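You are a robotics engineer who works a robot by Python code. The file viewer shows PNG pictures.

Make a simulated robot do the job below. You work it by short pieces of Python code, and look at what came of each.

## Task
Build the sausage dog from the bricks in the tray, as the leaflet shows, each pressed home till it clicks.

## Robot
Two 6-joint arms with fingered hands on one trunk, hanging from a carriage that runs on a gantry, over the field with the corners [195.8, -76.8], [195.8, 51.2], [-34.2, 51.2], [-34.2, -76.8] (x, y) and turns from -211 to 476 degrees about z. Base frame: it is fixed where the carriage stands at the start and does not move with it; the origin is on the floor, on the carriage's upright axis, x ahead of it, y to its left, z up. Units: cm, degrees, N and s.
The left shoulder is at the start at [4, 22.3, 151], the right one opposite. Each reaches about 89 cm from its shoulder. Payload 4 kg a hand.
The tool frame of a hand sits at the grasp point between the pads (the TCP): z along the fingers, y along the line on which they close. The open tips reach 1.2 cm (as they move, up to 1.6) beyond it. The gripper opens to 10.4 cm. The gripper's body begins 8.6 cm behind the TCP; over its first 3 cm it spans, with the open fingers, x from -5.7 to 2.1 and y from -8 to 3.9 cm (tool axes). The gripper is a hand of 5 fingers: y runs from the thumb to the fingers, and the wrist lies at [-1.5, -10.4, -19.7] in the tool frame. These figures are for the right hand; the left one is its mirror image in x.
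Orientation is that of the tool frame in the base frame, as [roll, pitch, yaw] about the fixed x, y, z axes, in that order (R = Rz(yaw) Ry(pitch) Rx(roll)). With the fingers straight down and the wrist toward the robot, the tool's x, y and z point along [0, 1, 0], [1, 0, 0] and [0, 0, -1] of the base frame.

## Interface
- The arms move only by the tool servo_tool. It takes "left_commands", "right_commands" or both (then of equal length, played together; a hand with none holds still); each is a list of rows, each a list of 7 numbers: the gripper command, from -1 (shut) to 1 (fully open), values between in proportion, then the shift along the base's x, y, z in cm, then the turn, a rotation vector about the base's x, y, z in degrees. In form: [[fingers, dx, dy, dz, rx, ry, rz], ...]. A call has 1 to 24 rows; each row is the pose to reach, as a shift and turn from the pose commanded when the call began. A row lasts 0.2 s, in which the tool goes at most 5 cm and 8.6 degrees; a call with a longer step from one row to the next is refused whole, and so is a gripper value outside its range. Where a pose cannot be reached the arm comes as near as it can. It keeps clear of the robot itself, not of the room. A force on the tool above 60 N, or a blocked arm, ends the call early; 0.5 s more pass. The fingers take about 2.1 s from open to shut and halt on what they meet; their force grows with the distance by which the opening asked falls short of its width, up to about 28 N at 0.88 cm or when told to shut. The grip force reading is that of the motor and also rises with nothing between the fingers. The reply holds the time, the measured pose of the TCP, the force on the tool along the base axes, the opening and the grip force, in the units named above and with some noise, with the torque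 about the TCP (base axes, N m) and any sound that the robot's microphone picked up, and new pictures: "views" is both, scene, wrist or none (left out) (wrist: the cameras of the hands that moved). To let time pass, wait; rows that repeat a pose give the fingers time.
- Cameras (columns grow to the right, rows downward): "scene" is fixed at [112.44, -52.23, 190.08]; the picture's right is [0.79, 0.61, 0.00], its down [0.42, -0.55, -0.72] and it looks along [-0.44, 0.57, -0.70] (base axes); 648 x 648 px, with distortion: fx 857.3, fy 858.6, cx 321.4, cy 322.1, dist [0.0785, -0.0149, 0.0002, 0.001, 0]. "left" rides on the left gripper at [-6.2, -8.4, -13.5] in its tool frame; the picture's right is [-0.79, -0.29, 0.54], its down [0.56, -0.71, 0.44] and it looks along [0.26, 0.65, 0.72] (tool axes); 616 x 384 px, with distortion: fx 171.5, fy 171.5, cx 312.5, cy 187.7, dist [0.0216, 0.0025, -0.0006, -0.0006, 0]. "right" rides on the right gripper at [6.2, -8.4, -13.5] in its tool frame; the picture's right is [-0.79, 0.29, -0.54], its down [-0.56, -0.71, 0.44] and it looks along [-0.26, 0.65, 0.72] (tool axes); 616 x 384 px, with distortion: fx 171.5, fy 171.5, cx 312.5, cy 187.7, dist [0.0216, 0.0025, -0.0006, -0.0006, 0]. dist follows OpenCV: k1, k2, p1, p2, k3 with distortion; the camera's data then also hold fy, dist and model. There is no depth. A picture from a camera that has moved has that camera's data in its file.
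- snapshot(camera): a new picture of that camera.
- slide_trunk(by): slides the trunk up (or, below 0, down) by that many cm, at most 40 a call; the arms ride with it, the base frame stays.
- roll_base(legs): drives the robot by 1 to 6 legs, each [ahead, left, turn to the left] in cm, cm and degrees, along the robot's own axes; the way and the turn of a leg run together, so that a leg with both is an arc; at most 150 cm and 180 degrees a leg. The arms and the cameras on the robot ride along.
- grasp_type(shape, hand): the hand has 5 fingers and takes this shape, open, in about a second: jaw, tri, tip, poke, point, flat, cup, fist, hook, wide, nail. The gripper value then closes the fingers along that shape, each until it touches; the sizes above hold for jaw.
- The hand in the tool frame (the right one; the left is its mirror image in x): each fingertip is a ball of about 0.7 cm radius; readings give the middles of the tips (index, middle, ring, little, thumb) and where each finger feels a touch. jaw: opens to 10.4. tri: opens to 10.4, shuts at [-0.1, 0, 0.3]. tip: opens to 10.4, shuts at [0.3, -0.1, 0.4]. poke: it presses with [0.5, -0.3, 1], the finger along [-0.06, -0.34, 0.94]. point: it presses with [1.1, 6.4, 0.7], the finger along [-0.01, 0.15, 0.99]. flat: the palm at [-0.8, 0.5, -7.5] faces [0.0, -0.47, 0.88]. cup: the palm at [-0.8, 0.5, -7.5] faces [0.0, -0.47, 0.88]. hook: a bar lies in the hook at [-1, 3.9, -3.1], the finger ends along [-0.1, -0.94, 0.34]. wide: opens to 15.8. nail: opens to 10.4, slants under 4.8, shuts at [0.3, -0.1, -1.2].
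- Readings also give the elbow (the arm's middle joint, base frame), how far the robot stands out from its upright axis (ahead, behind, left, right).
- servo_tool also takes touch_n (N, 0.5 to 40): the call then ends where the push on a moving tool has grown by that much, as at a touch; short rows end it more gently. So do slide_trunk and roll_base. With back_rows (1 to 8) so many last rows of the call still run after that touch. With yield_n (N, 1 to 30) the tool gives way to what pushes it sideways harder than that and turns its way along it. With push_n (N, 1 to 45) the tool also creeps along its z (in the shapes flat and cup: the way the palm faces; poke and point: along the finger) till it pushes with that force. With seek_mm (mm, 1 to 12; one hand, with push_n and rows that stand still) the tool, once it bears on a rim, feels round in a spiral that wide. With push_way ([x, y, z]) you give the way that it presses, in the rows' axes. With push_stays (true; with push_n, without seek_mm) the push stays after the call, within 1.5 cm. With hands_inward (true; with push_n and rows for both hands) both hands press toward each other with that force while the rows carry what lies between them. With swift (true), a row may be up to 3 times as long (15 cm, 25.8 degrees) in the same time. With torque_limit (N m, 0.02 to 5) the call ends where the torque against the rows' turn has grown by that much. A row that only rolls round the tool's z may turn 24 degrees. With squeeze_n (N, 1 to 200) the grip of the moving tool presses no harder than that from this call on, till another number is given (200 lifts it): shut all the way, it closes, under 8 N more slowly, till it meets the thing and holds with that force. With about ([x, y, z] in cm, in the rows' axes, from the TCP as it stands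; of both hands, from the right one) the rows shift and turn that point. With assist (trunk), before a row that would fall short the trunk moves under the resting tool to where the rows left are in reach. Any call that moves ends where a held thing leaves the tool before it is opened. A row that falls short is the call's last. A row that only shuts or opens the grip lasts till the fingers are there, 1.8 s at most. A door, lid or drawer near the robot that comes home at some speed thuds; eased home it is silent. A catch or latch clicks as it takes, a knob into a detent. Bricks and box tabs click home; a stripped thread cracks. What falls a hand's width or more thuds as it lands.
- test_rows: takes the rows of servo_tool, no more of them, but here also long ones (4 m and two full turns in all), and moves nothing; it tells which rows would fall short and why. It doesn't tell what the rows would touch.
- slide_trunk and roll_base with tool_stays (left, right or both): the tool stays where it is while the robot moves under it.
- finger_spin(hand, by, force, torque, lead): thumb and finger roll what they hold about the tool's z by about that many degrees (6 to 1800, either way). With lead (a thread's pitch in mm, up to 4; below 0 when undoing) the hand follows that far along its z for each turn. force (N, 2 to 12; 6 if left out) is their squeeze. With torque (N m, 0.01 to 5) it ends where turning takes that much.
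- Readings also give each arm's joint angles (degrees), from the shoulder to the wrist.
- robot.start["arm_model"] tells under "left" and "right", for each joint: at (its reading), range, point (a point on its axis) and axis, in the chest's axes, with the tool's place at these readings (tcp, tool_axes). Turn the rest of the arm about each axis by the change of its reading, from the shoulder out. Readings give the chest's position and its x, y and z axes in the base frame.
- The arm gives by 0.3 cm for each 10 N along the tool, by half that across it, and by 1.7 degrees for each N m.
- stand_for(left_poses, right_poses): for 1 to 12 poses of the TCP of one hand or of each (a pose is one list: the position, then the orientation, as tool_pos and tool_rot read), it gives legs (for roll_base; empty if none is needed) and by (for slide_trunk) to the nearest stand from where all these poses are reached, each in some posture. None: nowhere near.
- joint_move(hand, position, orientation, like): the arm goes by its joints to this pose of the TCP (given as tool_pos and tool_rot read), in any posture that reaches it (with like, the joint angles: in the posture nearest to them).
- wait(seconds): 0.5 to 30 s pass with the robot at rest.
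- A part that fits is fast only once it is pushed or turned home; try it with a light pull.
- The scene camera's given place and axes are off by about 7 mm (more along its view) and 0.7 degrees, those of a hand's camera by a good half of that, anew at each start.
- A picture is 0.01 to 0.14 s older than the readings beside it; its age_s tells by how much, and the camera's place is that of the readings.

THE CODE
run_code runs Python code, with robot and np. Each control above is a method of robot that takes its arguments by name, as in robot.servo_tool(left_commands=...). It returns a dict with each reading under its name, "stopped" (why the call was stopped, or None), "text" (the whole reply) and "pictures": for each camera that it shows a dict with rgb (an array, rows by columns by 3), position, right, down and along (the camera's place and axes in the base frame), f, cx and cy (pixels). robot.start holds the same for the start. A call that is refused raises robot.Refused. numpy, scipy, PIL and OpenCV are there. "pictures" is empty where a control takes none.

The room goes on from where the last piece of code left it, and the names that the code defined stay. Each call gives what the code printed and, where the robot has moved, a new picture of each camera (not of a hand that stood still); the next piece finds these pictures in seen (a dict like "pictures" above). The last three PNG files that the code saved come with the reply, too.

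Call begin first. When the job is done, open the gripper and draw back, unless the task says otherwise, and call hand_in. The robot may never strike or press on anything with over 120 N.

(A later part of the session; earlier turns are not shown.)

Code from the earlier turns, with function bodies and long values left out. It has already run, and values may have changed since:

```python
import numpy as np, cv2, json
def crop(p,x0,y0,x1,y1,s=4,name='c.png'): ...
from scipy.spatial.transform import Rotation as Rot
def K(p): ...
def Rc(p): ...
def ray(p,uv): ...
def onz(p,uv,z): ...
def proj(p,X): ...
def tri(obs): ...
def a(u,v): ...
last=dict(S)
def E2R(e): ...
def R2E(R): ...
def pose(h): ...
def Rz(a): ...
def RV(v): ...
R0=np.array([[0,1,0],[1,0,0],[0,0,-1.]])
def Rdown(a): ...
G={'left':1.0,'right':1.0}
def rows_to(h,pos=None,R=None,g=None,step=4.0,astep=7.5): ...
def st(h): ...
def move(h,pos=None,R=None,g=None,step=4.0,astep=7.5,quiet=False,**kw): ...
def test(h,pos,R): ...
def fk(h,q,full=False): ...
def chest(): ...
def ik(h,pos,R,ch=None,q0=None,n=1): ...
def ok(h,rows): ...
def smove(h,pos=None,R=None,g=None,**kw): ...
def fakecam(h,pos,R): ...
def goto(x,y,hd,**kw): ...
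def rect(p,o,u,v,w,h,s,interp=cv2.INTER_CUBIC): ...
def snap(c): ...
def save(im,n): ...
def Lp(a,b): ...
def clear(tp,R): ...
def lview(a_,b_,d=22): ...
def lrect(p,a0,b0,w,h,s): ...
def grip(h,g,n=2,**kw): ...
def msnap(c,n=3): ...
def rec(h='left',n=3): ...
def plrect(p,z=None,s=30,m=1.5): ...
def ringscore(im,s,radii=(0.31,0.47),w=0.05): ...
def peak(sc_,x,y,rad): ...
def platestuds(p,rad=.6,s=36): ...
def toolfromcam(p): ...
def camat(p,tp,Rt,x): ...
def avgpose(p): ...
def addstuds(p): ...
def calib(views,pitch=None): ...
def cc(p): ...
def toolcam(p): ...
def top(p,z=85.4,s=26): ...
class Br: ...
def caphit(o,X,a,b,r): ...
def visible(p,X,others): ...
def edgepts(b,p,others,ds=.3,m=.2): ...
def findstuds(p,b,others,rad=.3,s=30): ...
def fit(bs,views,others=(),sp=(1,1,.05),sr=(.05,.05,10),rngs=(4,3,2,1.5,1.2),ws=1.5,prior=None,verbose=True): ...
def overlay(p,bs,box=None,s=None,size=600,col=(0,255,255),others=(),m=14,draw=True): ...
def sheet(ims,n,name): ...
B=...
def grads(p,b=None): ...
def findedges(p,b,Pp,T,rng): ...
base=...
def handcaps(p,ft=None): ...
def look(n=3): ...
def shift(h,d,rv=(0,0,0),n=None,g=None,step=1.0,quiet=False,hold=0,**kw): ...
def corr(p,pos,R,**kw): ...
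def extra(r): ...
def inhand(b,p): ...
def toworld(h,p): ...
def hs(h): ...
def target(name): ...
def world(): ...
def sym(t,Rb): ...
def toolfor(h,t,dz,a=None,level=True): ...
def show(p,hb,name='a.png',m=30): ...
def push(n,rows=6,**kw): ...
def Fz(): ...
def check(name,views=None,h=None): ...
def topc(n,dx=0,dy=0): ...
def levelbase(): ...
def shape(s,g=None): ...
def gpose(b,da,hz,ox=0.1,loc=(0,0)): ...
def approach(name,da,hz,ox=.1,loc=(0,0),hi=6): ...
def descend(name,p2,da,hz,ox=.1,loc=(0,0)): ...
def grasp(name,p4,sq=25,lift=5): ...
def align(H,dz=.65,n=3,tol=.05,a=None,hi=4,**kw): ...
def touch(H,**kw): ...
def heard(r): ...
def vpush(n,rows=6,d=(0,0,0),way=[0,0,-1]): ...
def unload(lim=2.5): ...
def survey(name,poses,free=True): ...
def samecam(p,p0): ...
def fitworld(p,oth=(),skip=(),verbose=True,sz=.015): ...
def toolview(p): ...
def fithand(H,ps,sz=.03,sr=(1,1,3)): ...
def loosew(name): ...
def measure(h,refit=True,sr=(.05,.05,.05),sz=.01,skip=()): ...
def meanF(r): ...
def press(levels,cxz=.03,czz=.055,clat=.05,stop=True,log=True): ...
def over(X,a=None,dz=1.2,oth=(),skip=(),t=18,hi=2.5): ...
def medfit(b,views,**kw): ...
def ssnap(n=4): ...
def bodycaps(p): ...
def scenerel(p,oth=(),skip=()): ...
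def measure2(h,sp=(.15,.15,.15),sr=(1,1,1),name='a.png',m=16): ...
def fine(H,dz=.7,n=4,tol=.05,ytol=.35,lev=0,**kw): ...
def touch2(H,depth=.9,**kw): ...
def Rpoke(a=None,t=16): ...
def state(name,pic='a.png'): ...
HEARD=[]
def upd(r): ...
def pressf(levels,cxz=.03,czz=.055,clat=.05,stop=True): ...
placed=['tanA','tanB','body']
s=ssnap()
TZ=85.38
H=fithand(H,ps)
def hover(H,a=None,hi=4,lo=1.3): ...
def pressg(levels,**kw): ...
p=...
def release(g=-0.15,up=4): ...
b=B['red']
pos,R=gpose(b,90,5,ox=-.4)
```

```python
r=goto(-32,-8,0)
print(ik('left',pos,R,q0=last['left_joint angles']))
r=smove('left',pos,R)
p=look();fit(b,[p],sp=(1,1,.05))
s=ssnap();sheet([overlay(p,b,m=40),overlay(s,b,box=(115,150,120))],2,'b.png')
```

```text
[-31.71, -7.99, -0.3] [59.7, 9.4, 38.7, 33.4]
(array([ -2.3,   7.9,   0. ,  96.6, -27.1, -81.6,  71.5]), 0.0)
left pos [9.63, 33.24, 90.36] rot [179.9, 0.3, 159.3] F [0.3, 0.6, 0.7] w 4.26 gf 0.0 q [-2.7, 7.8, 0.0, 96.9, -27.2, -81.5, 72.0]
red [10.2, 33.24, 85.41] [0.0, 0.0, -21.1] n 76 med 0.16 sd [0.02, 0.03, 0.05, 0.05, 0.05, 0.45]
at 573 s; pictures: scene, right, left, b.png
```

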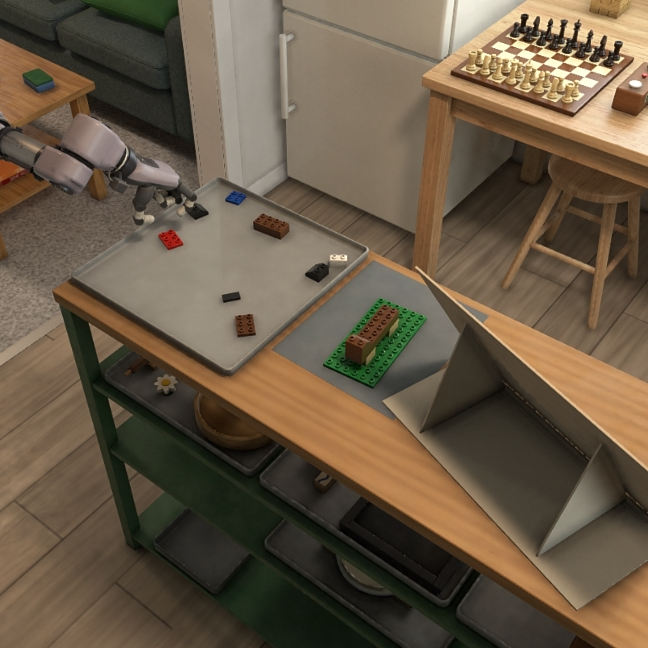

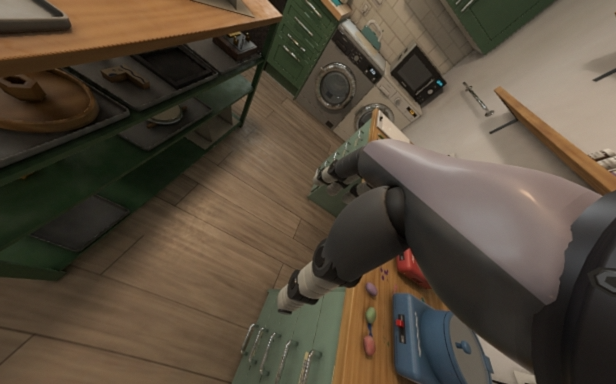

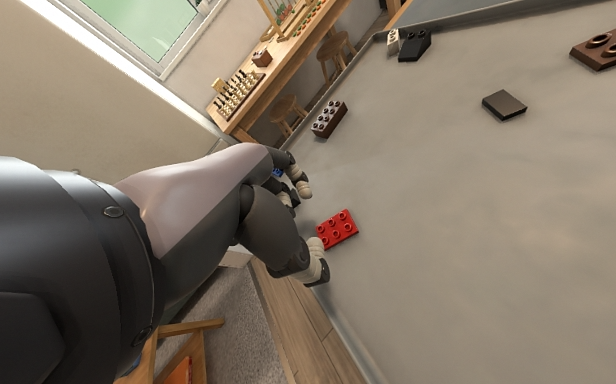

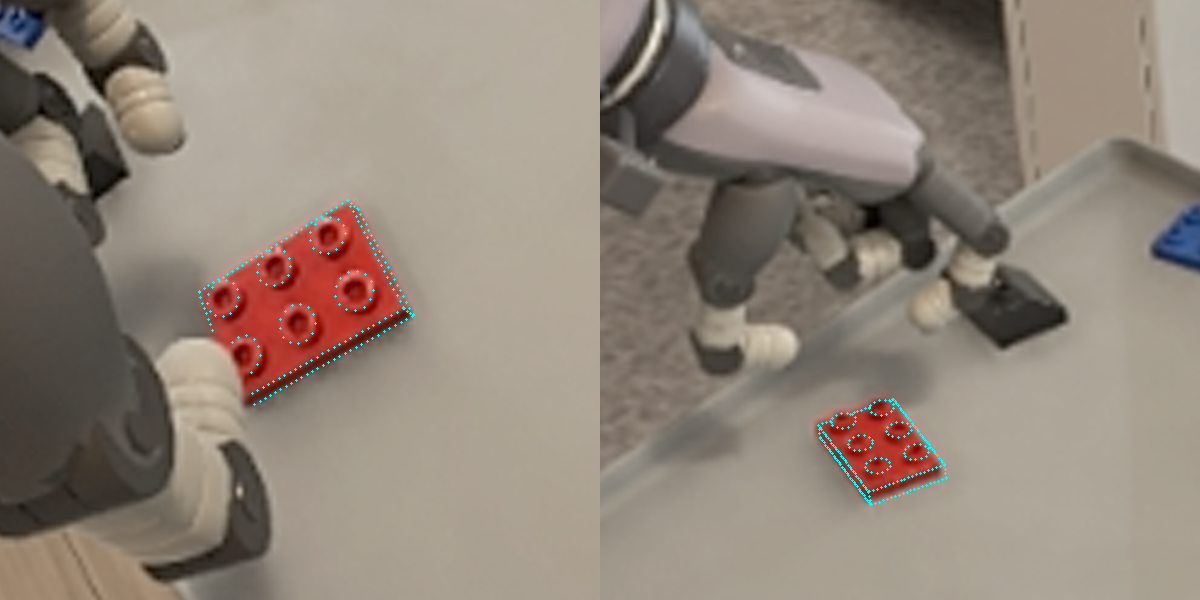

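```python
def handcaps(p,ft=None):
    ft=np.array(last['left_fingertips'] if ft is None else ft);W=lambda v:p['tp']+p['Rt']@np.array(v,float)
    t=ft[4];c=[(W([1,-2,-6]),W([1,2,-6]),2.6)]
    if t[2]>-.5: c+=[(W(t),W(t+[0,-.6,-2.5]),1.0),(W(t+[0,-.6,-2.5]),W([0,-3.5,-6.5]),1.45)]
    elif t[2]>-2.5: c+=[(W(t),W(t+[0,-2,-.5]),.85),(W(t+[0,-2,-.5]),W(t+[0,-1.8,-3]),1.1),(W(t+[0,-1.8,-3]),W([0,-3.5,-7]),1.6)]
    else: c+=[(W(t),W([-.5,-3,-3.2]),1.1),(W([-.5,-3,-3.2]),W([0,-4,-6]),1.5),(W([0,-4,-6]),W([0,-3,-8]),1.7)]
    for i in ft[:2]:
        if i[2]>-2.5:
            k=np.array([-.1,.8,-2.2]) if i[2]>-.5 else np.array([-.1,2,-1.8])
            c+=[(W(i),W(i+k),.8),(W(i+k),W([i[0],4.5,-7]),1.2)]
    return c
def naildown(name,da,loc=(0,0),ox=-.4):
    b=B[name];p=look();fit(b,[p],sp=(1,1,.05))
    pos,R=gpose(b,da,1.6,ox,loc);r=corr(p,pos,R,quiet=True,touch_n=3)
    p=look();b.pos[2]=TZ;fit(b,[p],sp=(.3,.3,.03),rngs=(2,1.2))
    pos,R=gpose(b,da,.3,ox,loc);r=corr(p,pos,R,quiet=True,touch_n=3,step=.3)
    r=shift('left',[0,0,-1.2],n=12,touch_n=2.5);extra(r)
    p=look();b.pos[2]=TZ;fit(b,[p],sp=(.3,.3,.02),rngs=(2,1.2));print(hs(inhand(b,p)),last['left_fingertips'])
    s=ssnap();sheet([overlay(p,b,m=24),overlay(s,b,m=24)],2,'a.png');return p
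p4=naildown('red',90)
```

```text
red [10.19, 33.24, 85.41] [0.0, 0.0, -21.1] n 79 med 0.19 sd [0.02, 0.03, 0.05, 0.05, 0.05, 0.46]
red [10.18, 33.32, 85.38] [0.0, -0.0, -21.5] n 63 med 0.23 sd [0.01, 0.02, 0.03, 0.05, 0.05, 0.56]
left pos [10.06, 33.49, 85.15] rot [180.0, 0.3, 158.4] F [-0.7, -0.9, 1.8] w 4.21 gf 0.1 q [-2.1, 7.3, 0.0, 86.1, -28.5, -71.9, 76.0]
left_ft_force: [-0.7, -0.9, 1.8] | left_ft_torque: [0.03, -0.01, 0.0] | left_gripper_width: 4.21 | left_grip_force: 0.1 | left_touch: [[-1.25, 2.34, -0.5], -, -, -, -] | left joints allow a turn about the tool's z of: [230.0, -110.0] | stops so far: 2 | stopped in row 10 (left hand): the force on the tool changed by as much as was asked; the commanded pose now lies on the row's line, as far along as the tool got
red [10.22, 33.29, 85.38] [0.0, -0.0, -21.3] n 56 med 0.29 sd [0.02, 0.02, 0.02, 0.05, 0.05, 0.62]
in hand [-0.32, -0.16, -0.3] yaw -89.6 tilt about tool x 0.1 about tool y 0.3 [[-0.81, 2.78, -1.14], [1.03, -0.41, -4.72], [2.67, -0.65, -5.57], [4.09, -1.04, -6.19], [-0.1, -3.03, -1.25]]
at 580 s; pictures: scene, left, a.png
```

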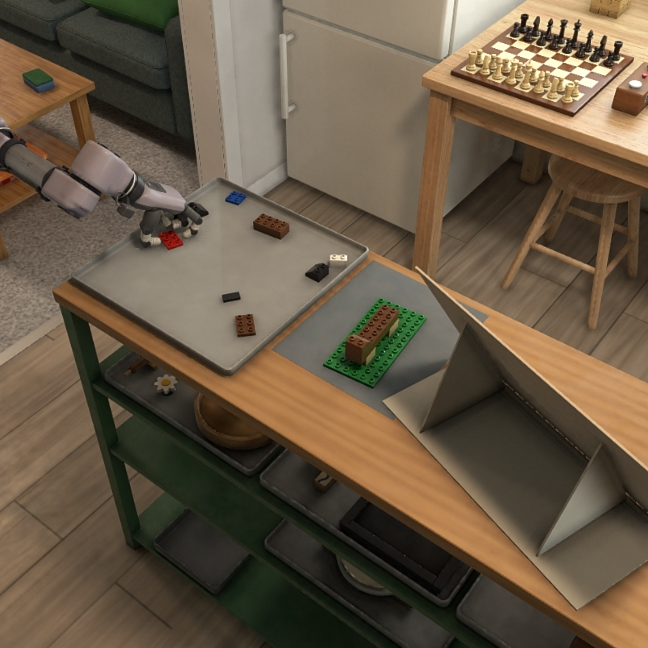

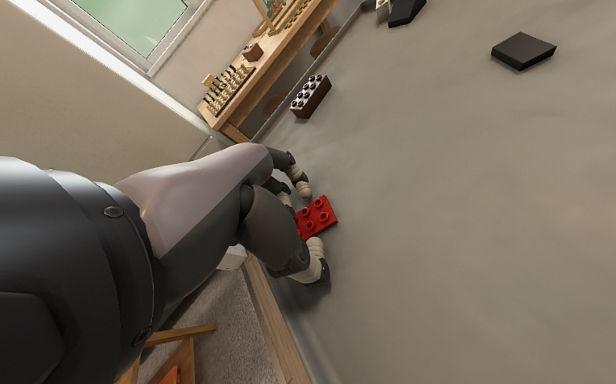

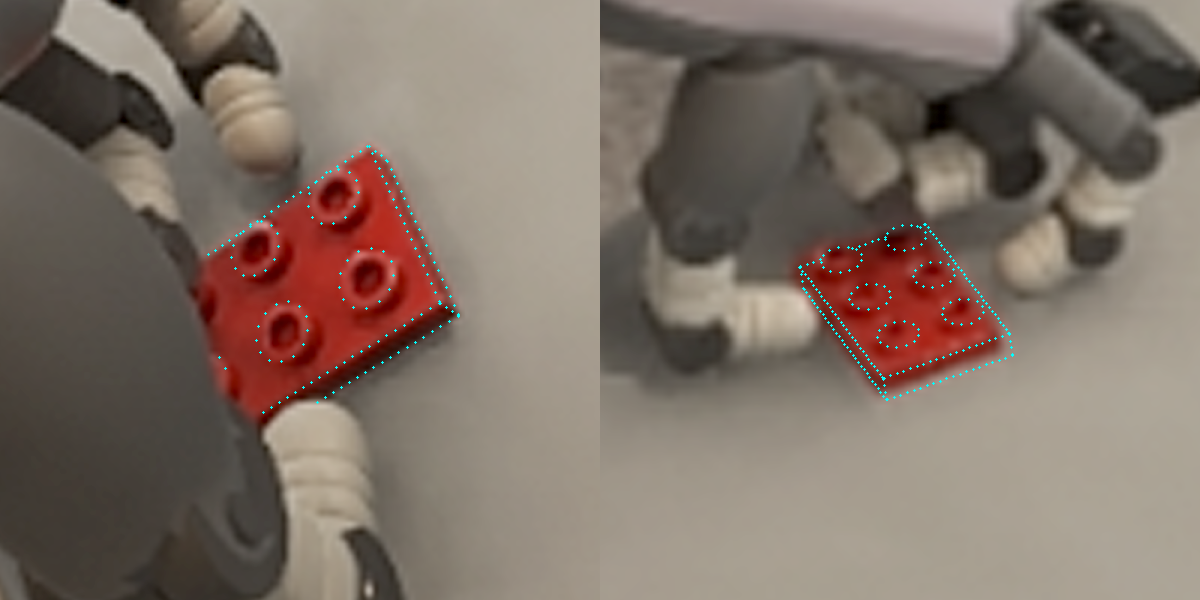

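```python
def nailgrasp(name,p4,sq=5):
    b=B[name].copy()
    r=upd(robot.servo_tool(left_commands=[[float(G['left']),0,0,0,0,0,0]]*3,push_n=3));extra(r)
    G['left']=-1;r=upd(robot.servo_tool(left_commands=[[-1,0,0,0,0,0,0]]*4,push_n=3,squeeze_n=sq));extra(r);print(last['left_tool_pos'],last['left_fingertips'])
    p6=look();b6=b.copy();fit(b6,[p6],sp=(.4,.4,.05),sr=(2,2,8),rngs=(4,3,2,1.2));print(hs(inhand(b6,p6)))
    r=shift('left',[0,0,4],step=.8,quiet=True);extra(r)
    p7=look();b7=toworld(inhand(b6,p6),p7);fit(b7,[p7],sp=(.3,.3,.08),sr=(4,4,5),rngs=(3,2,1.2));print(hs(inhand(b7,p7)))
    s=ssnap();sheet([overlay(p6,b6,size=420),overlay(p7,b7,size=420),overlay(s,b7,size=420)],3,'b.png');return inhand(b7,p7)
H=nailgrasp('red',p4)
```

```text
left_ft_force: [-0.4, -0.5, 3.0] | left_mean force: [-0.45, -0.5, 2.21] | left_ft_torque: [0.08, -0.02, -0.03] | left_gripper_width: 4.17 | left_grip_force: 0.0 | left_touch: [[-1.23, 2.36, -0.47], -, -, -, -] | left joints allow a turn about the tool's z of: [230.0, -110.0] | stops so far: 2
left_ft_force: [-0.8, -0.4, 3.8] | left_mean force: [0.04, -0.34, 3.04] | left_ft_torque: [-0.06, 0.0, 0.0] | left_gripper_width: 2.84 | left_grip_force: 4.7 | left_touch: [[-0.74, 1.41, -1.11], -, -, -, [-0.19, -1.71, -0.84]] | left joints allow a turn about the tool's z of: [230.0, -110.0] | stops so far: 2
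[9.92, 33.61, 84.88] [[-0.75, 1.9, -1.17], [0.97, -0.27, -5.58], [2.77, -0.65, -6.31], [4.2, -0.73, -6.94], [0.02, -2.27, -1.3]]
red [10.16, 33.34, 85.39] [-0.8, -0.1, -23.3] n 47 med 0.23 sd [0.02, 0.04, 0.05, 1.12, 1.35, 0.71]
in hand [-0.36, -0.13, -0.49] yaw -91.7 tilt about tool x 0.7 about tool y 0.2
left_ft_force: [0.8, 0.1, 1.0] | left_ft_torque: [0.03, 0.08, 0.02] | left_gripper_width: 2.65 | left_grip_force: 4.8 | left_touch: [[-0.41, 1.41, -0.67], -, -, -, [0.4, -1.73, -0.58]] | left joints allow a turn about the tool's z of: [190.0, -70.0] | stops so far: 2
red [10.19, 33.15, 89.21] [-8.1, 1.7, -24.3] n 29 med 0.19 sd [0.04, 0.06, 0.08, 1.31, 2.52, 0.97]
in hand [-0.48, -0.25, -0.46] yaw -92.6 tilt about tool x 7.9 about tool y 1.9
at 585 s; pictures: scene, left, b.png
```

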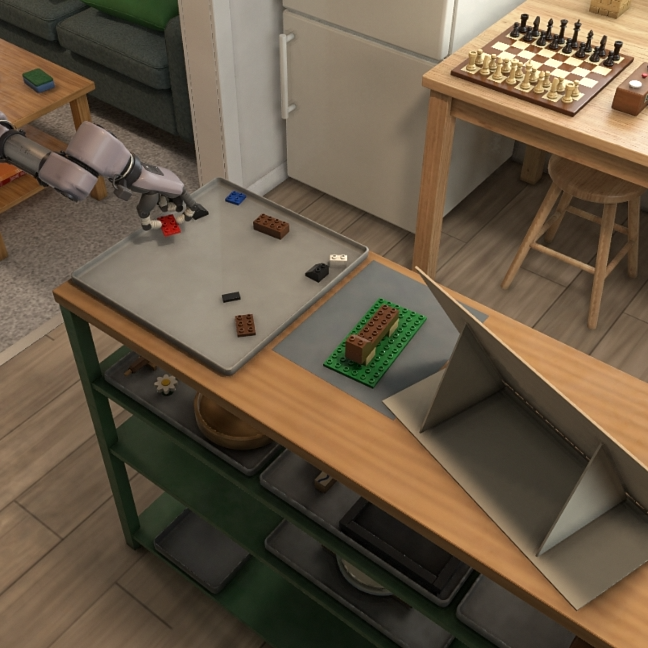

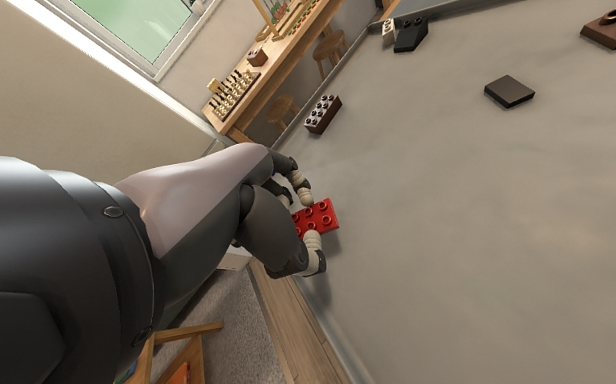

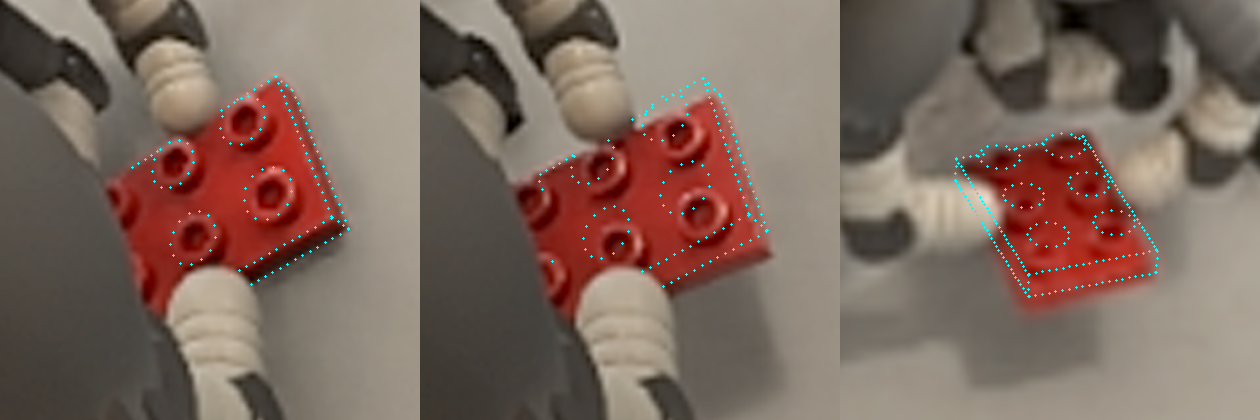

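```python
p=look();s=ssnap();s['caps']=bodycaps(p);print(last['left_touch'],last['left_gripper_width'])
def widefit(H,p,views,inits):
    res=[]
    for dpos,dy,tx in inits:
        h=H.copy();h.pos=np.array(dpos,float);base_yaw=round(Rot.from_matrix(R0@H.R).as_euler('zyx',degrees=True)[0]/90)*90
        h.R=R0.T@RV([0,tx,0])@Rz(base_yaw+dy);b_=toworld(h,p)
        fit(b_,views,sp=(.4,.4,.25),sr=(6,6,8),rngs=(4,3,2,1.2),verbose=False)
        sc_=0;n=0
        for q in views:
            Pp,T,ID=edgepts(b_,q,[]);qq,nn,w=findedges(q,b_,Pp,T,1.2);e=((proj(q,b_.W(Pp))-qq)*nn).sum(1);sc_+=(w*np.exp(-e**2/.3)).sum();n+=len(e)
        res.append((sc_/n,inhand(b_,p)));print(round(sc_/n,2),hs(res[-1][1]))
    return max(res,key=lambda t:t[0])[1]
H2=widefit(H,p,[p,s],[((-.4,-.2,z),dy,0) for z in(-.3,0) for dy in(-10,-5)])
hb=toworld(H2,p);sheet([overlay(p,hb),overlay(s,hb)],2,'a.png')
```

```text
[[-0.37, 1.42, -0.59], None, None, None, [0.39, -1.72, -0.54]] 2.65
0.71 in hand [-0.35, -0.23, -0.23] yaw -97.0 tilt about tool x 0.5 about tool y 5.3
0.7 in hand [-0.35, -0.23, -0.23] yaw -96.9 tilt about tool x 0.5 about tool y 5.3
0.71 in hand [-0.35, -0.22, -0.22] yaw -97.0 tilt about tool x 0.5 about tool y 5.3
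0.71 in hand [-0.35, -0.22, -0.22] yaw -97.0 tilt about tool x 0.5 about tool y 5.3
at 586 s; pictures: scene, a.png
```

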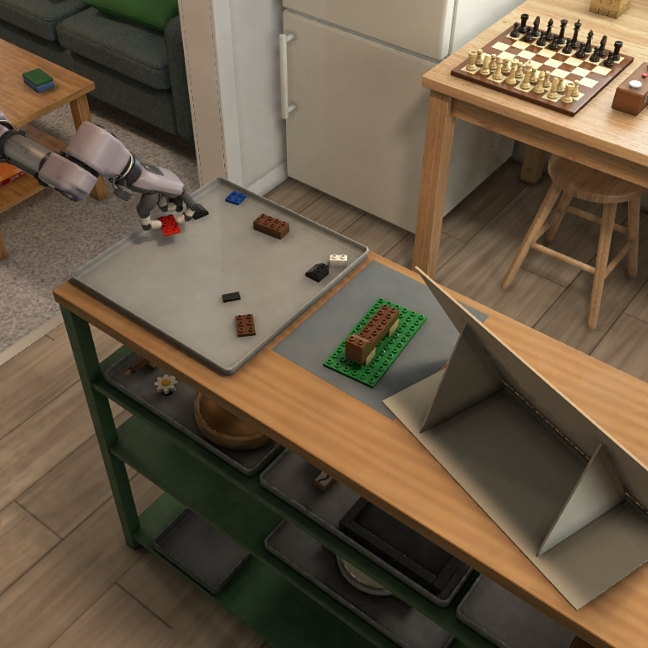

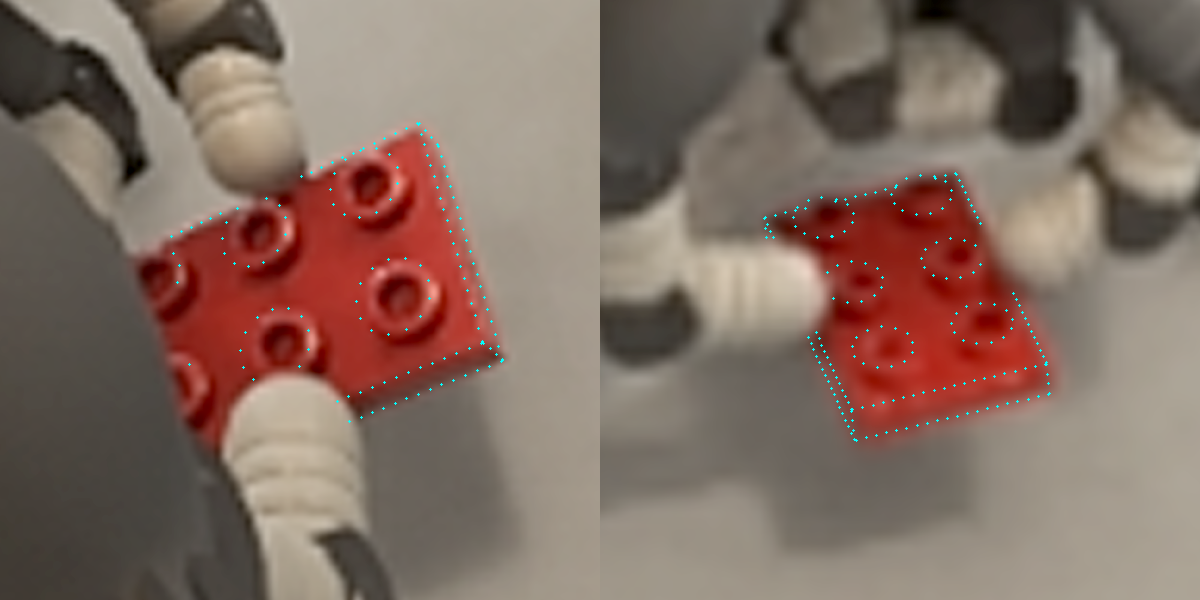

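```python
upd(robot.wait(seconds=6));q=look()
print(last['left_touch'],last['left_gripper_width'])
h=fithand(H2,[p],sz=.05,sr=(6,6,6));h=fithand(H2,[q],sz=.05,sr=(6,6,6))
sheet([overlay(toolview(x_),h,size=420) for x_ in(p,q)]+[overlay(toolview(q),h,size=420,draw=False)],3,'a.png')
```

```text
[[-0.39, 1.52, -0.5], None, None, None, [0.46, -1.62, -0.74]] 2.57
in hand [-0.33, -0.25, -0.21] yaw -95.9 tilt about tool x 1.7 about tool y 6.6 [0.03 0.04 0.05 1.2  1.48 0.69]
in hand [-0.33, -0.2, -0.21] yaw -96.2 tilt about tool x 4.3 about tool y 8.1 [0.03 0.04 0.05 1.18 1.47 0.68]
at 592 s; pictures: scene, a.png
```

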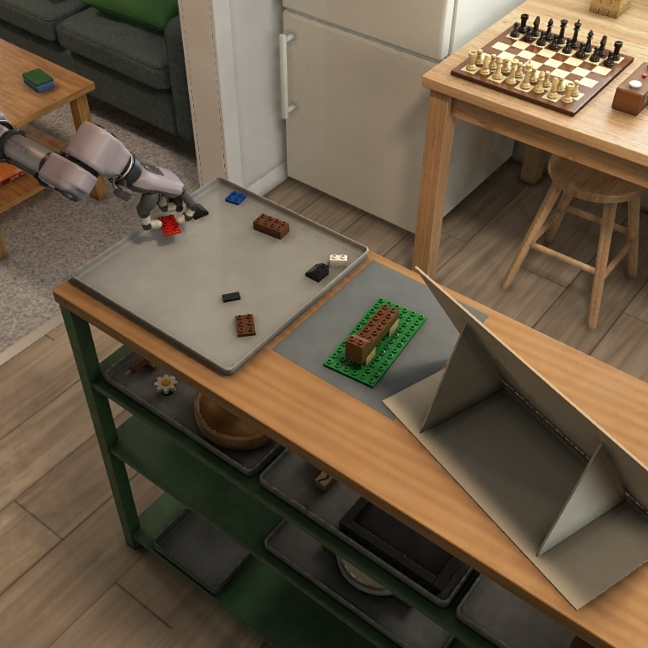

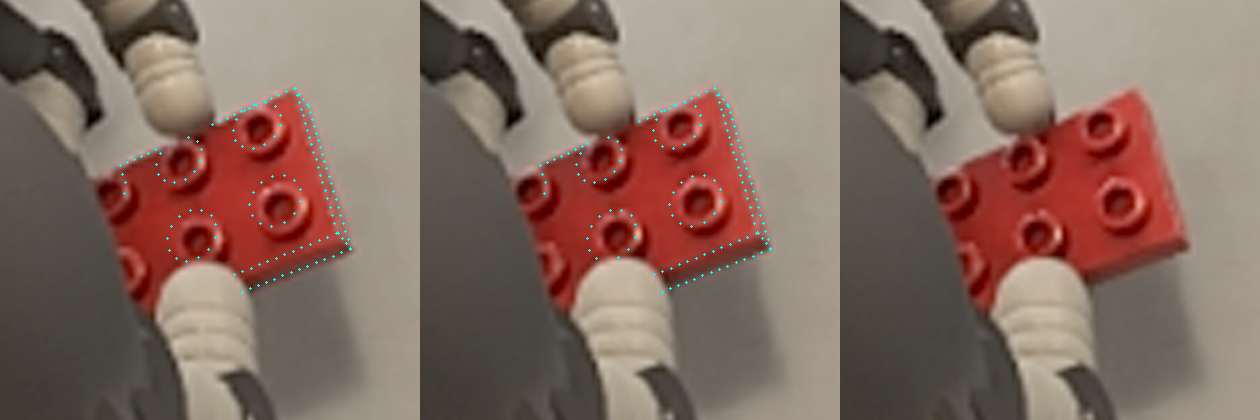

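```python
r=shift('left',[0,0,-3],step=.8,quiet=True,touch_n=2)
r=shift('left',[0,0,-1.3],n=12,touch_n=2);extra(r)
r=grip('left',-0.17,1)
r=shift('left',[0,0,5],quiet=True)
shape('tri',-0.12)
b=B['red'];b.pos[2]=TZ;b.R=Rz(-27);b.pos[:2]=[10.2,33.2]
p=look();fit(b,[p],sp=(1,1,.03),rngs=(5,4,3,2,1.2))
sheet([overlay(p,b)],1,'c.png')
```

```text
left pos [10.12, 33.54, 85.45] rot [-179.9, -0.1, 158.3] F [0.7, -0.3, 0.8] w 2.5 gf 5.0 q [-1.8, 7.4, 0.0, 86.7, -28.3, -73.0, 75.2]
left_ft_force: [0.7, -0.3, 0.8] | left_ft_torque: [0.05, -0.02, 0.05] | left_gripper_width: 2.5 | left_grip_force: 5.0 | left_touch: [[-0.38, 1.41, -0.62], -, -, -, [0.2, -1.68, -0.65]] | left joints allow a turn about the tool's z of: [230.0, -110.0] | stops so far: 2 | stopped in row 6 (left hand): the force on the tool changed by as much as was asked; the commanded pose now lies on the row's line, as far along as the tool got
red [10.2, 33.31, 85.38] [-0.0, -0.0, -28.5] n 70 med 0.16 sd [0.02, 0.02, 0.03, 0.05, 0.05, 0.52]
at 602 s; pictures: scene, left, c.png
```

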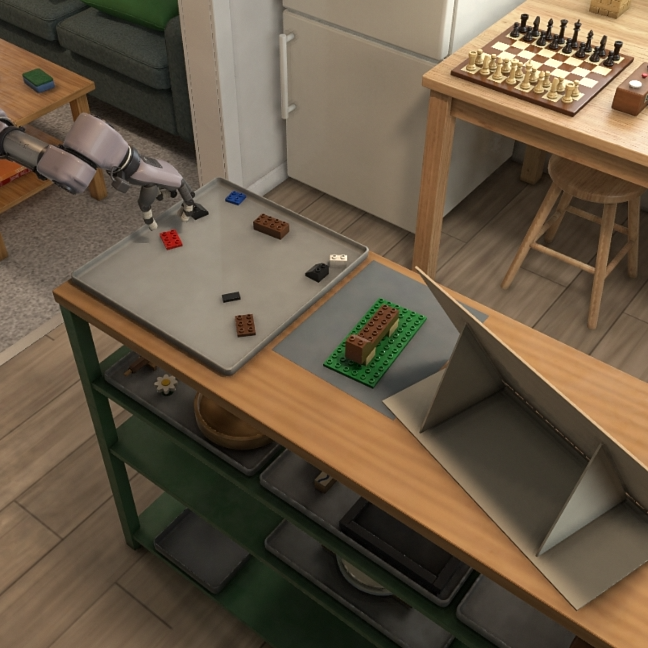

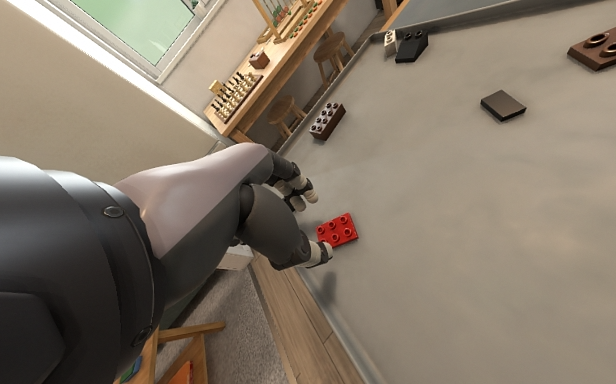

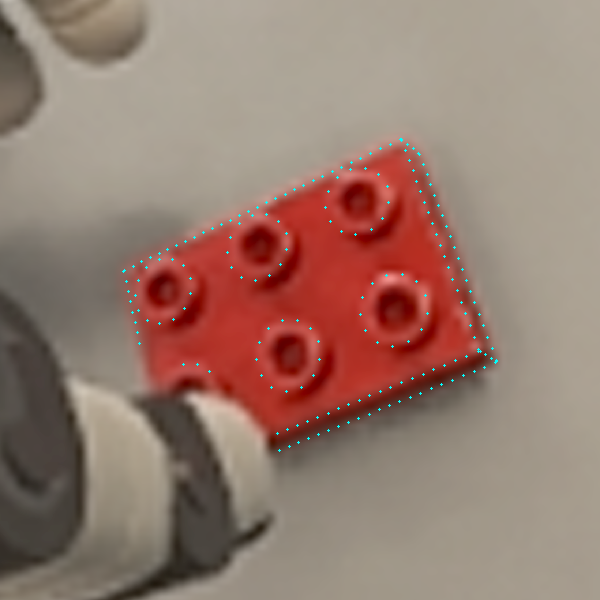

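```python
def lowdown(name,da,loc=(0,0),ox=.1,tilt=0):
    b=B[name];p=look();b.pos[2]=TZ;fit(b,[p],sp=(1,1,.03))
    T_=RV(Rdown(b.yaw()+da)[:,0]*tilt)
    pos,R=gpose(b,da,2.8,ox,loc);r=corr(p,pos,T_@R,quiet=True,touch_n=3)
    p=look();b.pos[2]=TZ;fit(b,[p],sp=(.3,.3,.03),rngs=(2,1.2))
    pos,R=gpose(b,da,1.8,ox,loc);r=corr(p,pos,T_@R,quiet=True,touch_n=3,step=.3)
    r=shift('left',[0,0,-1.],n=10,touch_n=2.5);extra(r)
    p=look();b.pos[2]=TZ;fit(b,[p],sp=(.3,.3,.02),rngs=(2,1.2));print(hs(inhand(b,p)),last['left_fingertips'])
    return p
def lowgrasp(name,p4,sq=12,up=1):
    b=B[name].copy()
    r=upd(robot.servo_tool(left_commands=[[float(G['left']),0,0,0,0,0,0]]*3,push_n=3));extra(r)
    G['left']=-1;r=upd(robot.servo_tool(left_commands=[[-1,0,0,0,0,0,0]]*4,push_n=3,squeeze_n=sq));extra(r);print(last['left_tool_pos'],last['left_fingertips'])
    p6=look();b6=b.copy();fit(b6,[p6],sp=(.4,.4,.03),sr=(1,1,8),rngs=(4,3,2,1.2));print(hs(inhand(b6,p6)))
    r=shift('left',[0,0,up+.3],step=.5,quiet=True);extra(r)
    p7=look();b7=toworld(inhand(b6,p6),p7);fit(b7,[p7],sp=(.3,.3,.08),sr=(3,3,5),rngs=(3,2,1.2));h=inhand(b7,p7);print(hs(h))
    r=upd(robot.wait(seconds=6));extra(r);p8=look();h8=fithand(h,[p8],sz=.05,sr=(3,3,5))
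    sheet([overlay(p6,b6,size=420),overlay(p7,b7,size=420),overlay(toolview(p8),h,size=420)],3,'b.png');return h8
p4=lowdown('red',90,tilt=2)
H=lowgrasp('red',p4)
```

```text
red [10.2, 33.31, 85.38] [-0.0, -0.0, -28.5] n 71 med 0.16 sd [0.02, 0.02, 0.03, 0.05, 0.05, 0.53]
red [10.23, 33.28, 85.38] [-0.0, -0.0, -28.8] n 58 med 0.22 sd [0.02, 0.02, 0.03, 0.05, 0.05, 0.59]
left pos [10.47, 33.18, 86.77] rot [-178.4, -0.1, 151.2] F [-0.9, 0.3, 1.5] w 4.47 gf 0.2 q [-2.7, 8.9, 0.0, 91.0, -23.3, -72.7, 67.1]
left_ft_force: [-0.9, 0.3, 1.5] | left_ft_torque: [0.05, -0.03, 0.03] | left_gripper_width: 4.47 | left_grip_force: 0.2 | left_touch: [[-1.17, 3.09, 1.21], -, -, -, -] | left joints allow a turn about the tool's z of: [200.0, -100.0] | stops so far: 2 | stopped in row 7 (left hand): the force on the tool changed by as much as was asked; the commanded pose now lies on the row's line, as far along as the tool got
red [10.24, 33.33, 85.38] [-0.0, -0.0, -28.4] n 56 med 0.24 sd [0.02, 0.02, 0.02, 0.05, 0.05, 0.65]
in hand [0.15, -0.03, 1.39] yaw -89.6 tilt about tool x -1.6 about tool y -0.1 [[-0.71, 2.94, 0.32], [0.98, 2.96, 0.22], [2.61, -0.64, -5.49], [4.19, -0.95, -6.11], [-0.02, -3.04, 0.3]]
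left_ft_force: [0.3, -0.9, 2.2] | left_mean force: [0.24, -0.48, 1.66] | left_ft_torque: [0.0, 0.03, 0.01] | left_gripper_width: 4.52 | left_grip_force: 0.0 | left_touch: [[-1.18, 3.19, 1.17], [0.85, 2.75, 1.19], -, -, -] | left joints allow a turn about the tool's z of: [210.0, -100.0] | stops so far: 2
left_ft_force: [-0.2, -0.4, 3.8] | left_mean force: [-0.16, 0.11, 4.01] | left_ft_torque: [-0.03, 0.01, 0.0] | left_gripper_width: 2.46 | left_grip_force: 5.2 | left_touch: [[-0.69, 1.66, 0.7], [0.99, 1.59, 0.75], -, -, [-0.02, -1.53, 0.79]] | left joints allow a turn about the tool's z of: [200.0, -100.0] | stops so far: 2
[10.47, 33.23, 86.92] [[-0.76, 1.96, 0.38], [0.98, 2.08, 0.32], [2.63, -0.68, -6.01], [4.13, -0.84, -6.61], [0.04, -1.96, 0.31]]
red [10.25, 33.46, 85.38] [-0.0, 0.0, -28.4] n 40 med 0.3 sd [0.02, 0.04, 0.03, 0.88, 0.93, 0.77]
in hand [0.23, 0.1, 1.49] yaw -89.6 tilt about tool x -1.7 about tool y -0.1
STOPPED: stopped in row 3 (left hand): the held thing left the tool; the commanded pose is now the measured one
left_ft_force: [-0.1, 0.3, -0.8] | left_ft_torque: [0.01, -0.01, 0.01] | left_gripper_width: 1.03 | left_grip_force: 0.0 | left joints allow a turn about the tool's z of: [190.0, -80.0] | stops so far: 2 | stopped in row 3 (left hand): the held thing left the tool; the commanded pose is now the measured one
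red [10.25, 33.22, 86.39] [-1.5, -1.0, -28.7] n 37 med 0.13 sd [0.04, 0.05, 0.08, 1.8, 2.11, 0.81]
in hand [0.03, 0.02, 1.5] yaw -90.0 tilt about tool x -0.3 about tool y -1.1
left_ft_force: [0.0, -0.2, 0.6] | left_mean force: [0.06, -0.07, -0.04] | left_ft_torque: [-0.01, 0.04, 0.01] | left_gripper_width: 0.0 | left_grip_force: 12.3 | stops so far: 2
in hand [0.03, 0.01, 1.5] yaw -88.8 tilt about tool x 0.3 about tool y 0.7 [0.04 0.04 0.05 2.11 2.   0.96]
at 620 s; pictures: scene, left, b.png
```

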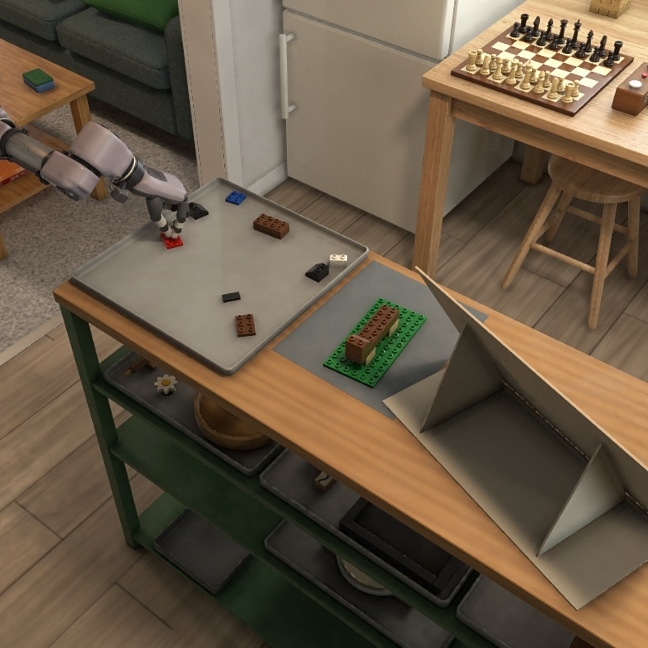

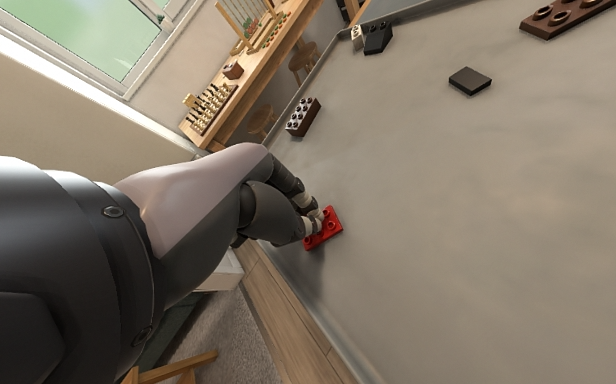

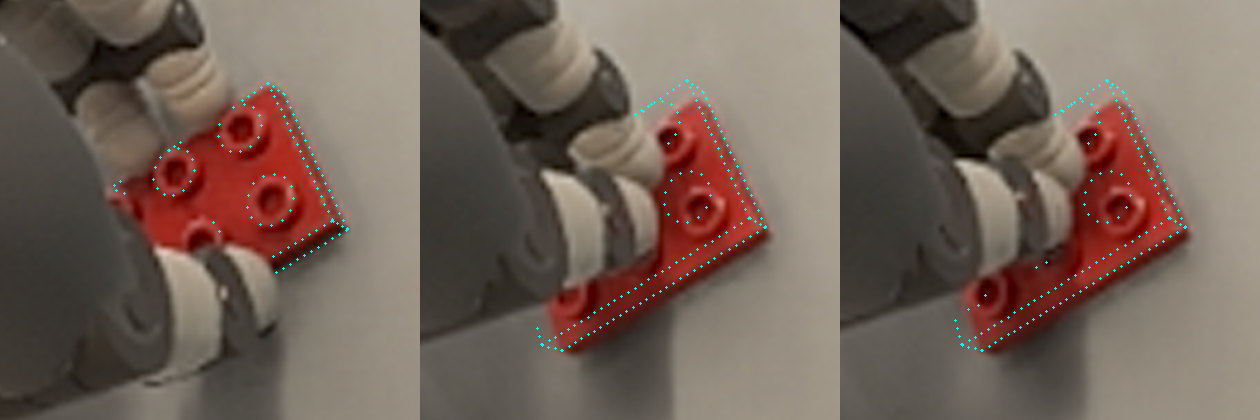

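```python
r=shift('left',[0,0,1.5],quiet=True);r=grip('left',-0.18,2)
b=B['red']
p=look();fit(b,[p],sp=(1,1,.03),rngs=(5,4,3,2,1.2))
p4=lowdown('red',90,tilt=1)
r=press([5,10]);extra(r)
G['left']=-1;r=upd(robot.servo_tool(left_commands=[[-1,0,0,0,0,0,0]]*3,squeeze_n=6));extra(r);print(last['left_tool_pos'],last['left_fingertips'])
r=press([4,1]);extra(r)
```

```text
red [10.15, 33.57, 85.38] [-0.0, -0.0, -28.1] n 57 med 0.24 sd [0.02, 0.02, 0.03, 0.05, 0.05, 0.65]
red [10.15, 33.57, 85.38] [-0.0, -0.0, -28.0] n 59 med 0.21 sd [0.02, 0.02, 0.03, 0.05, 0.05, 0.66]
red [10.09, 33.51, 85.38] [-0.0, -0.0, -28.0] n 57 med 0.22 sd [0.02, 0.02, 0.03, 0.05, 0.05, 0.58]
left pos [10.32, 33.51, 86.72] rot [-179.4, -0.2, 152.3] F [0.1, -0.7, 1.6] w 4.28 gf 0.1 q [-2.9, 8.7, 0.0, 90.5, -24.9, -72.3, 68.6]
left_ft_force: [0.1, -0.7, 1.6] | left_ft_torque: [0.0, -0.01, -0.01] | left_gripper_width: 4.28 | left_grip_force: 0.1 | left_touch: [[-1.18, 2.89, 1.09], [0.77, 2.78, 1.14], -, -, -] | left joints allow a turn about the tool's z of: [200.0, -100.0] | stops so far: 2 | stopped in row 8 (left hand): the force on the tool changed by as much as was asked; the commanded pose now lies on the row's line, as far along as the tool got
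red [10.16, 33.57, 85.38] [-0.0, -0.0, -28.1] n 52 med 0.19 sd [0.02, 0.02, 0.02, 0.05, 0.05, 0.63]
in hand [0.1, -0.06, 1.37] yaw -90.4 tilt about tool x -0.6 about tool y -0.2 [[-0.76, 2.82, 0.4], [1.04, 2.92, 0.4], [2.57, -0.74, -5.59], [4.17, -0.91, -6.24], [0.01, -2.91, 0.29]]
5 pos [10.3, 33.46, 86.72] F [-0.  -0.2  3.5] T [0.05, -0.09, 0.01] w 4.31 []
10 pos [10.31, 33.46, 86.63] F [0.4 1.6 9.7] T [0.13, -0.1, 0.0] w 4.34 []
left_ft_force: [0.2, 1.8, 9.8] | left_mean force: [0.38, 1.6, 9.69] | left_ft_torque: [0.13, -0.1, 0.0] | left_gripper_width: 4.34 | left_grip_force: 0.0 | left_touch: [[-1.22, 2.99, 1.19], [0.95, 2.68, 1.19], -, -, [-0.43, -3.31, 1.2]] | left joints allow a turn about the tool's z of: [210.0, -100.0] | stops so far: 2
left_ft_force: [1.5, 1.4, 10.4] | left_mean force: [0.46, 1.34, 10.17] | left_ft_torque: [0.17, -0.22, 0.01] | left_gripper_width: 2.74 | left_grip_force: 0.0 | left_touch: [[-1.06, 2.6, 1.26], [1.04, 1.42, 0.75], -, -, [0.11, -2.02, 0.72]] | left joints allow a turn about the tool's z of: [210.0, -100.0] | stops so far: 2
[10.36, 33.4, 86.74] [[-0.8, 2.41, 0.51], [1.01, 1.81, 0.44], [2.57, -0.74, -5.59], [4.17, -0.91, -6.24], [0.04, -2.5, 0.26]]
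4 pos [10.35, 33.55, 86.73] F [-0.5 -0.4  5.1] T [-0.03, -0.02, 0.04] w 2.55 []
1 pos [10.28, 33.56, 86.84] F [-1.  -0.7  2.3] T [0.0, 0.01, 0.0] w 2.49 []
left_ft_force: [-0.5, -0.8, 2.2] | left_mean force: [-0.95, -0.68, 2.29] | left_ft_torque: [0.0, 0.01, 0.0] | left_gripper_width: 2.49 | left_grip_force: 4.9 | left_touch: [[-0.68, 1.17, 0.67], [1.05, 1.19, 0.64], -, -, [-0.06, -2.03, 0.72]] | left joints allow a turn about the tool's z of: [200.0, -100.0] | stops so far: 2
at 635 s; pictures: scene, left
```

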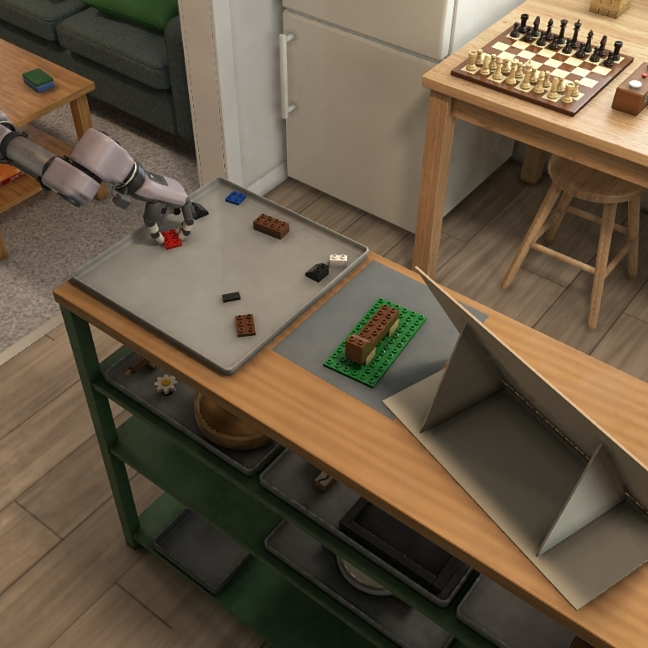

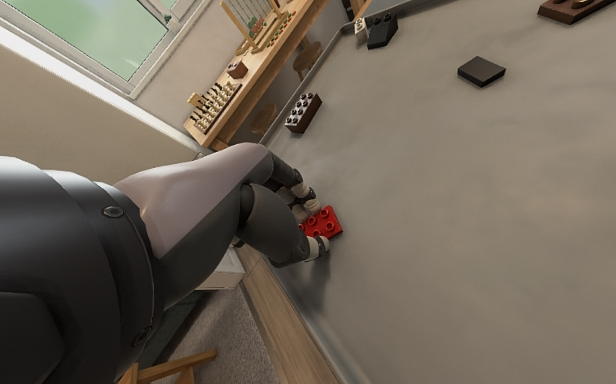

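```python
r=shift('left',[0,0,.6],n=3,hold=2);extra(r)
for i in range(3):
    r=upd(robot.wait(seconds=2));extra(r)
```

```text
left pos [10.37, 33.55, 87.26] rot [-179.4, -0.3, 152.3] F [-0.6, -0.5, -0.2] w 1.86 gf 6.0 q [-2.8, 8.9, 0.0, 91.6, -24.5, -73.4, 68.0]
left_ft_force: [-0.6, -0.5, -0.2] | left_mean force: [-0.04, 0.53, -0.27] | left_ft_torque: [0.02, 0.02, -0.05] | left_gripper_width: 1.86 | left_grip_force: 6.0 | left_touch: [[-0.98, 1.18, 1.06], [0.99, 1.37, 1.24], -, -, [0.19, -1.52, 0.56]] | left joints allow a turn about the tool's z of: [190.0, -90.0] | stops so far: 2
left_ft_force: [0.0, -0.5, 1.2] | left_mean force: [-0.27, -0.13, -0.04] | left_ft_torque: [-0.02, -0.01, 0.01] | left_gripper_width: 1.86 | left_grip_force: 6.0 | left_touch: [[-1.03, 1.2, 1.06], [0.97, 1.28, 1.26], -, -, [0.09, -1.52, 0.59]] | stops so far: 2
left_ft_force: [0.6, -0.5, 0.0] | left_mean force: [0.05, 0.07, 0.0] | left_ft_torque: [0.01, -0.02, 0.0] | left_gripper_width: 1.61 | left_grip_force: 5.9 | left_touch: [[-1.16, 1.22, 1.08], [1.24, 1.27, 1.12], -, -, [0.14, -1.53, 0.63]] | stops so far: 2
left_ft_force: [-0.6, 0.2, 0.6] | left_mean force: [0.13, 0.04, 0.02] | left_ft_torque: [0.0, 0.03, 0.0] | left_gripper_width: 1.61 | left_grip_force: 6.0 | left_touch: [[-1.05, 1.23, 1.09], [1.19, 1.29, 1.19], -, -, [0.09, -1.61, 0.59]] | stops so far: 2
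at 642 s; pictures: scene, left
```

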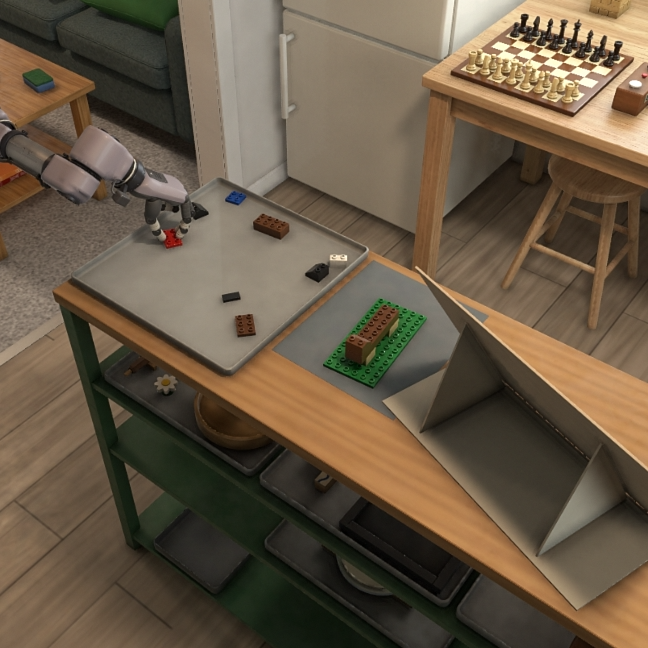

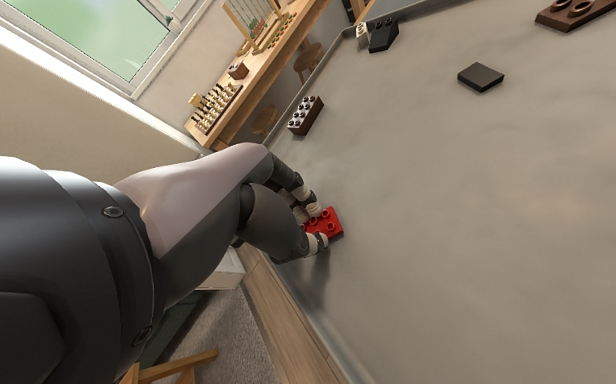

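```python
r=shift('left',[0,0,-.7],n=7,touch_n=2,quiet=True)
r=grip('left',-0.15,2)
r=shift('left',[0,0,4],quiet=True)
shape('nail',-0.17)
b=B['red'];p=look();fit(b,[p],sp=(1,1,.03),rngs=(5,4,3,2,1.2))
p4=naildown('red',90,ox=-.1)
```

```text
red [9.98, 33.44, 85.38] [-0.0, -0.0, -28.2] n 77 med 0.12 sd [0.02, 0.02, 0.03, 0.05, 0.05, 0.44]
red [9.97, 33.45, 85.37] [-0.0, -0.0, -28.2] n 75 med 0.12 sd [0.02, 0.03, 0.05, 0.05, 0.05, 0.44]
red [10.02, 33.31, 85.38] [-0.0, -0.0, -28.7] n 58 med 0.24 sd [0.02, 0.02, 0.03, 0.05, 0.05, 0.62]
left pos [10.15, 33.42, 85.1] rot [180.0, 0.2, 151.2] F [-0.5, -0.1, 1.5] w 4.2 gf 0.0 q [-3.9, 8.4, 0.0, 87.9, -26.2, -68.0, 69.9]
left_ft_force: [-0.5, -0.1, 1.5] | left_ft_torque: [-0.01, -0.02, -0.01] | left_gripper_width: 4.2 | left_grip_force: 0.0 | left_touch: [[-1.21, 2.37, -0.54], -, -, -, [-0.59, -2.52, -0.6]] | left joints allow a turn about the tool's z of: [220.0, -120.0] | stops so far: 2 | stopped in row 11 (left hand): the force on the tool changed by as much as was asked; the commanded pose now lies on the row's line, as far along as the tool got
red [10.15, 33.38, 85.38] [-0.0, -0.0, -28.2] n 57 med 0.26 sd [0.02, 0.02, 0.02, 0.05, 0.05, 0.62]
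in hand [-0.16, -0.04, -0.26] yaw -89.5 tilt about tool x 0.2 about tool y 0.2 [[-0.89, 2.75, -1.17], [1.0, -0.38, -4.71], [2.66, -0.63, -5.6], [4.26, -0.87, -6.23], [-0.1, -2.96, -1.26]]
at 658 s; pictures: scene, left, a.png
```

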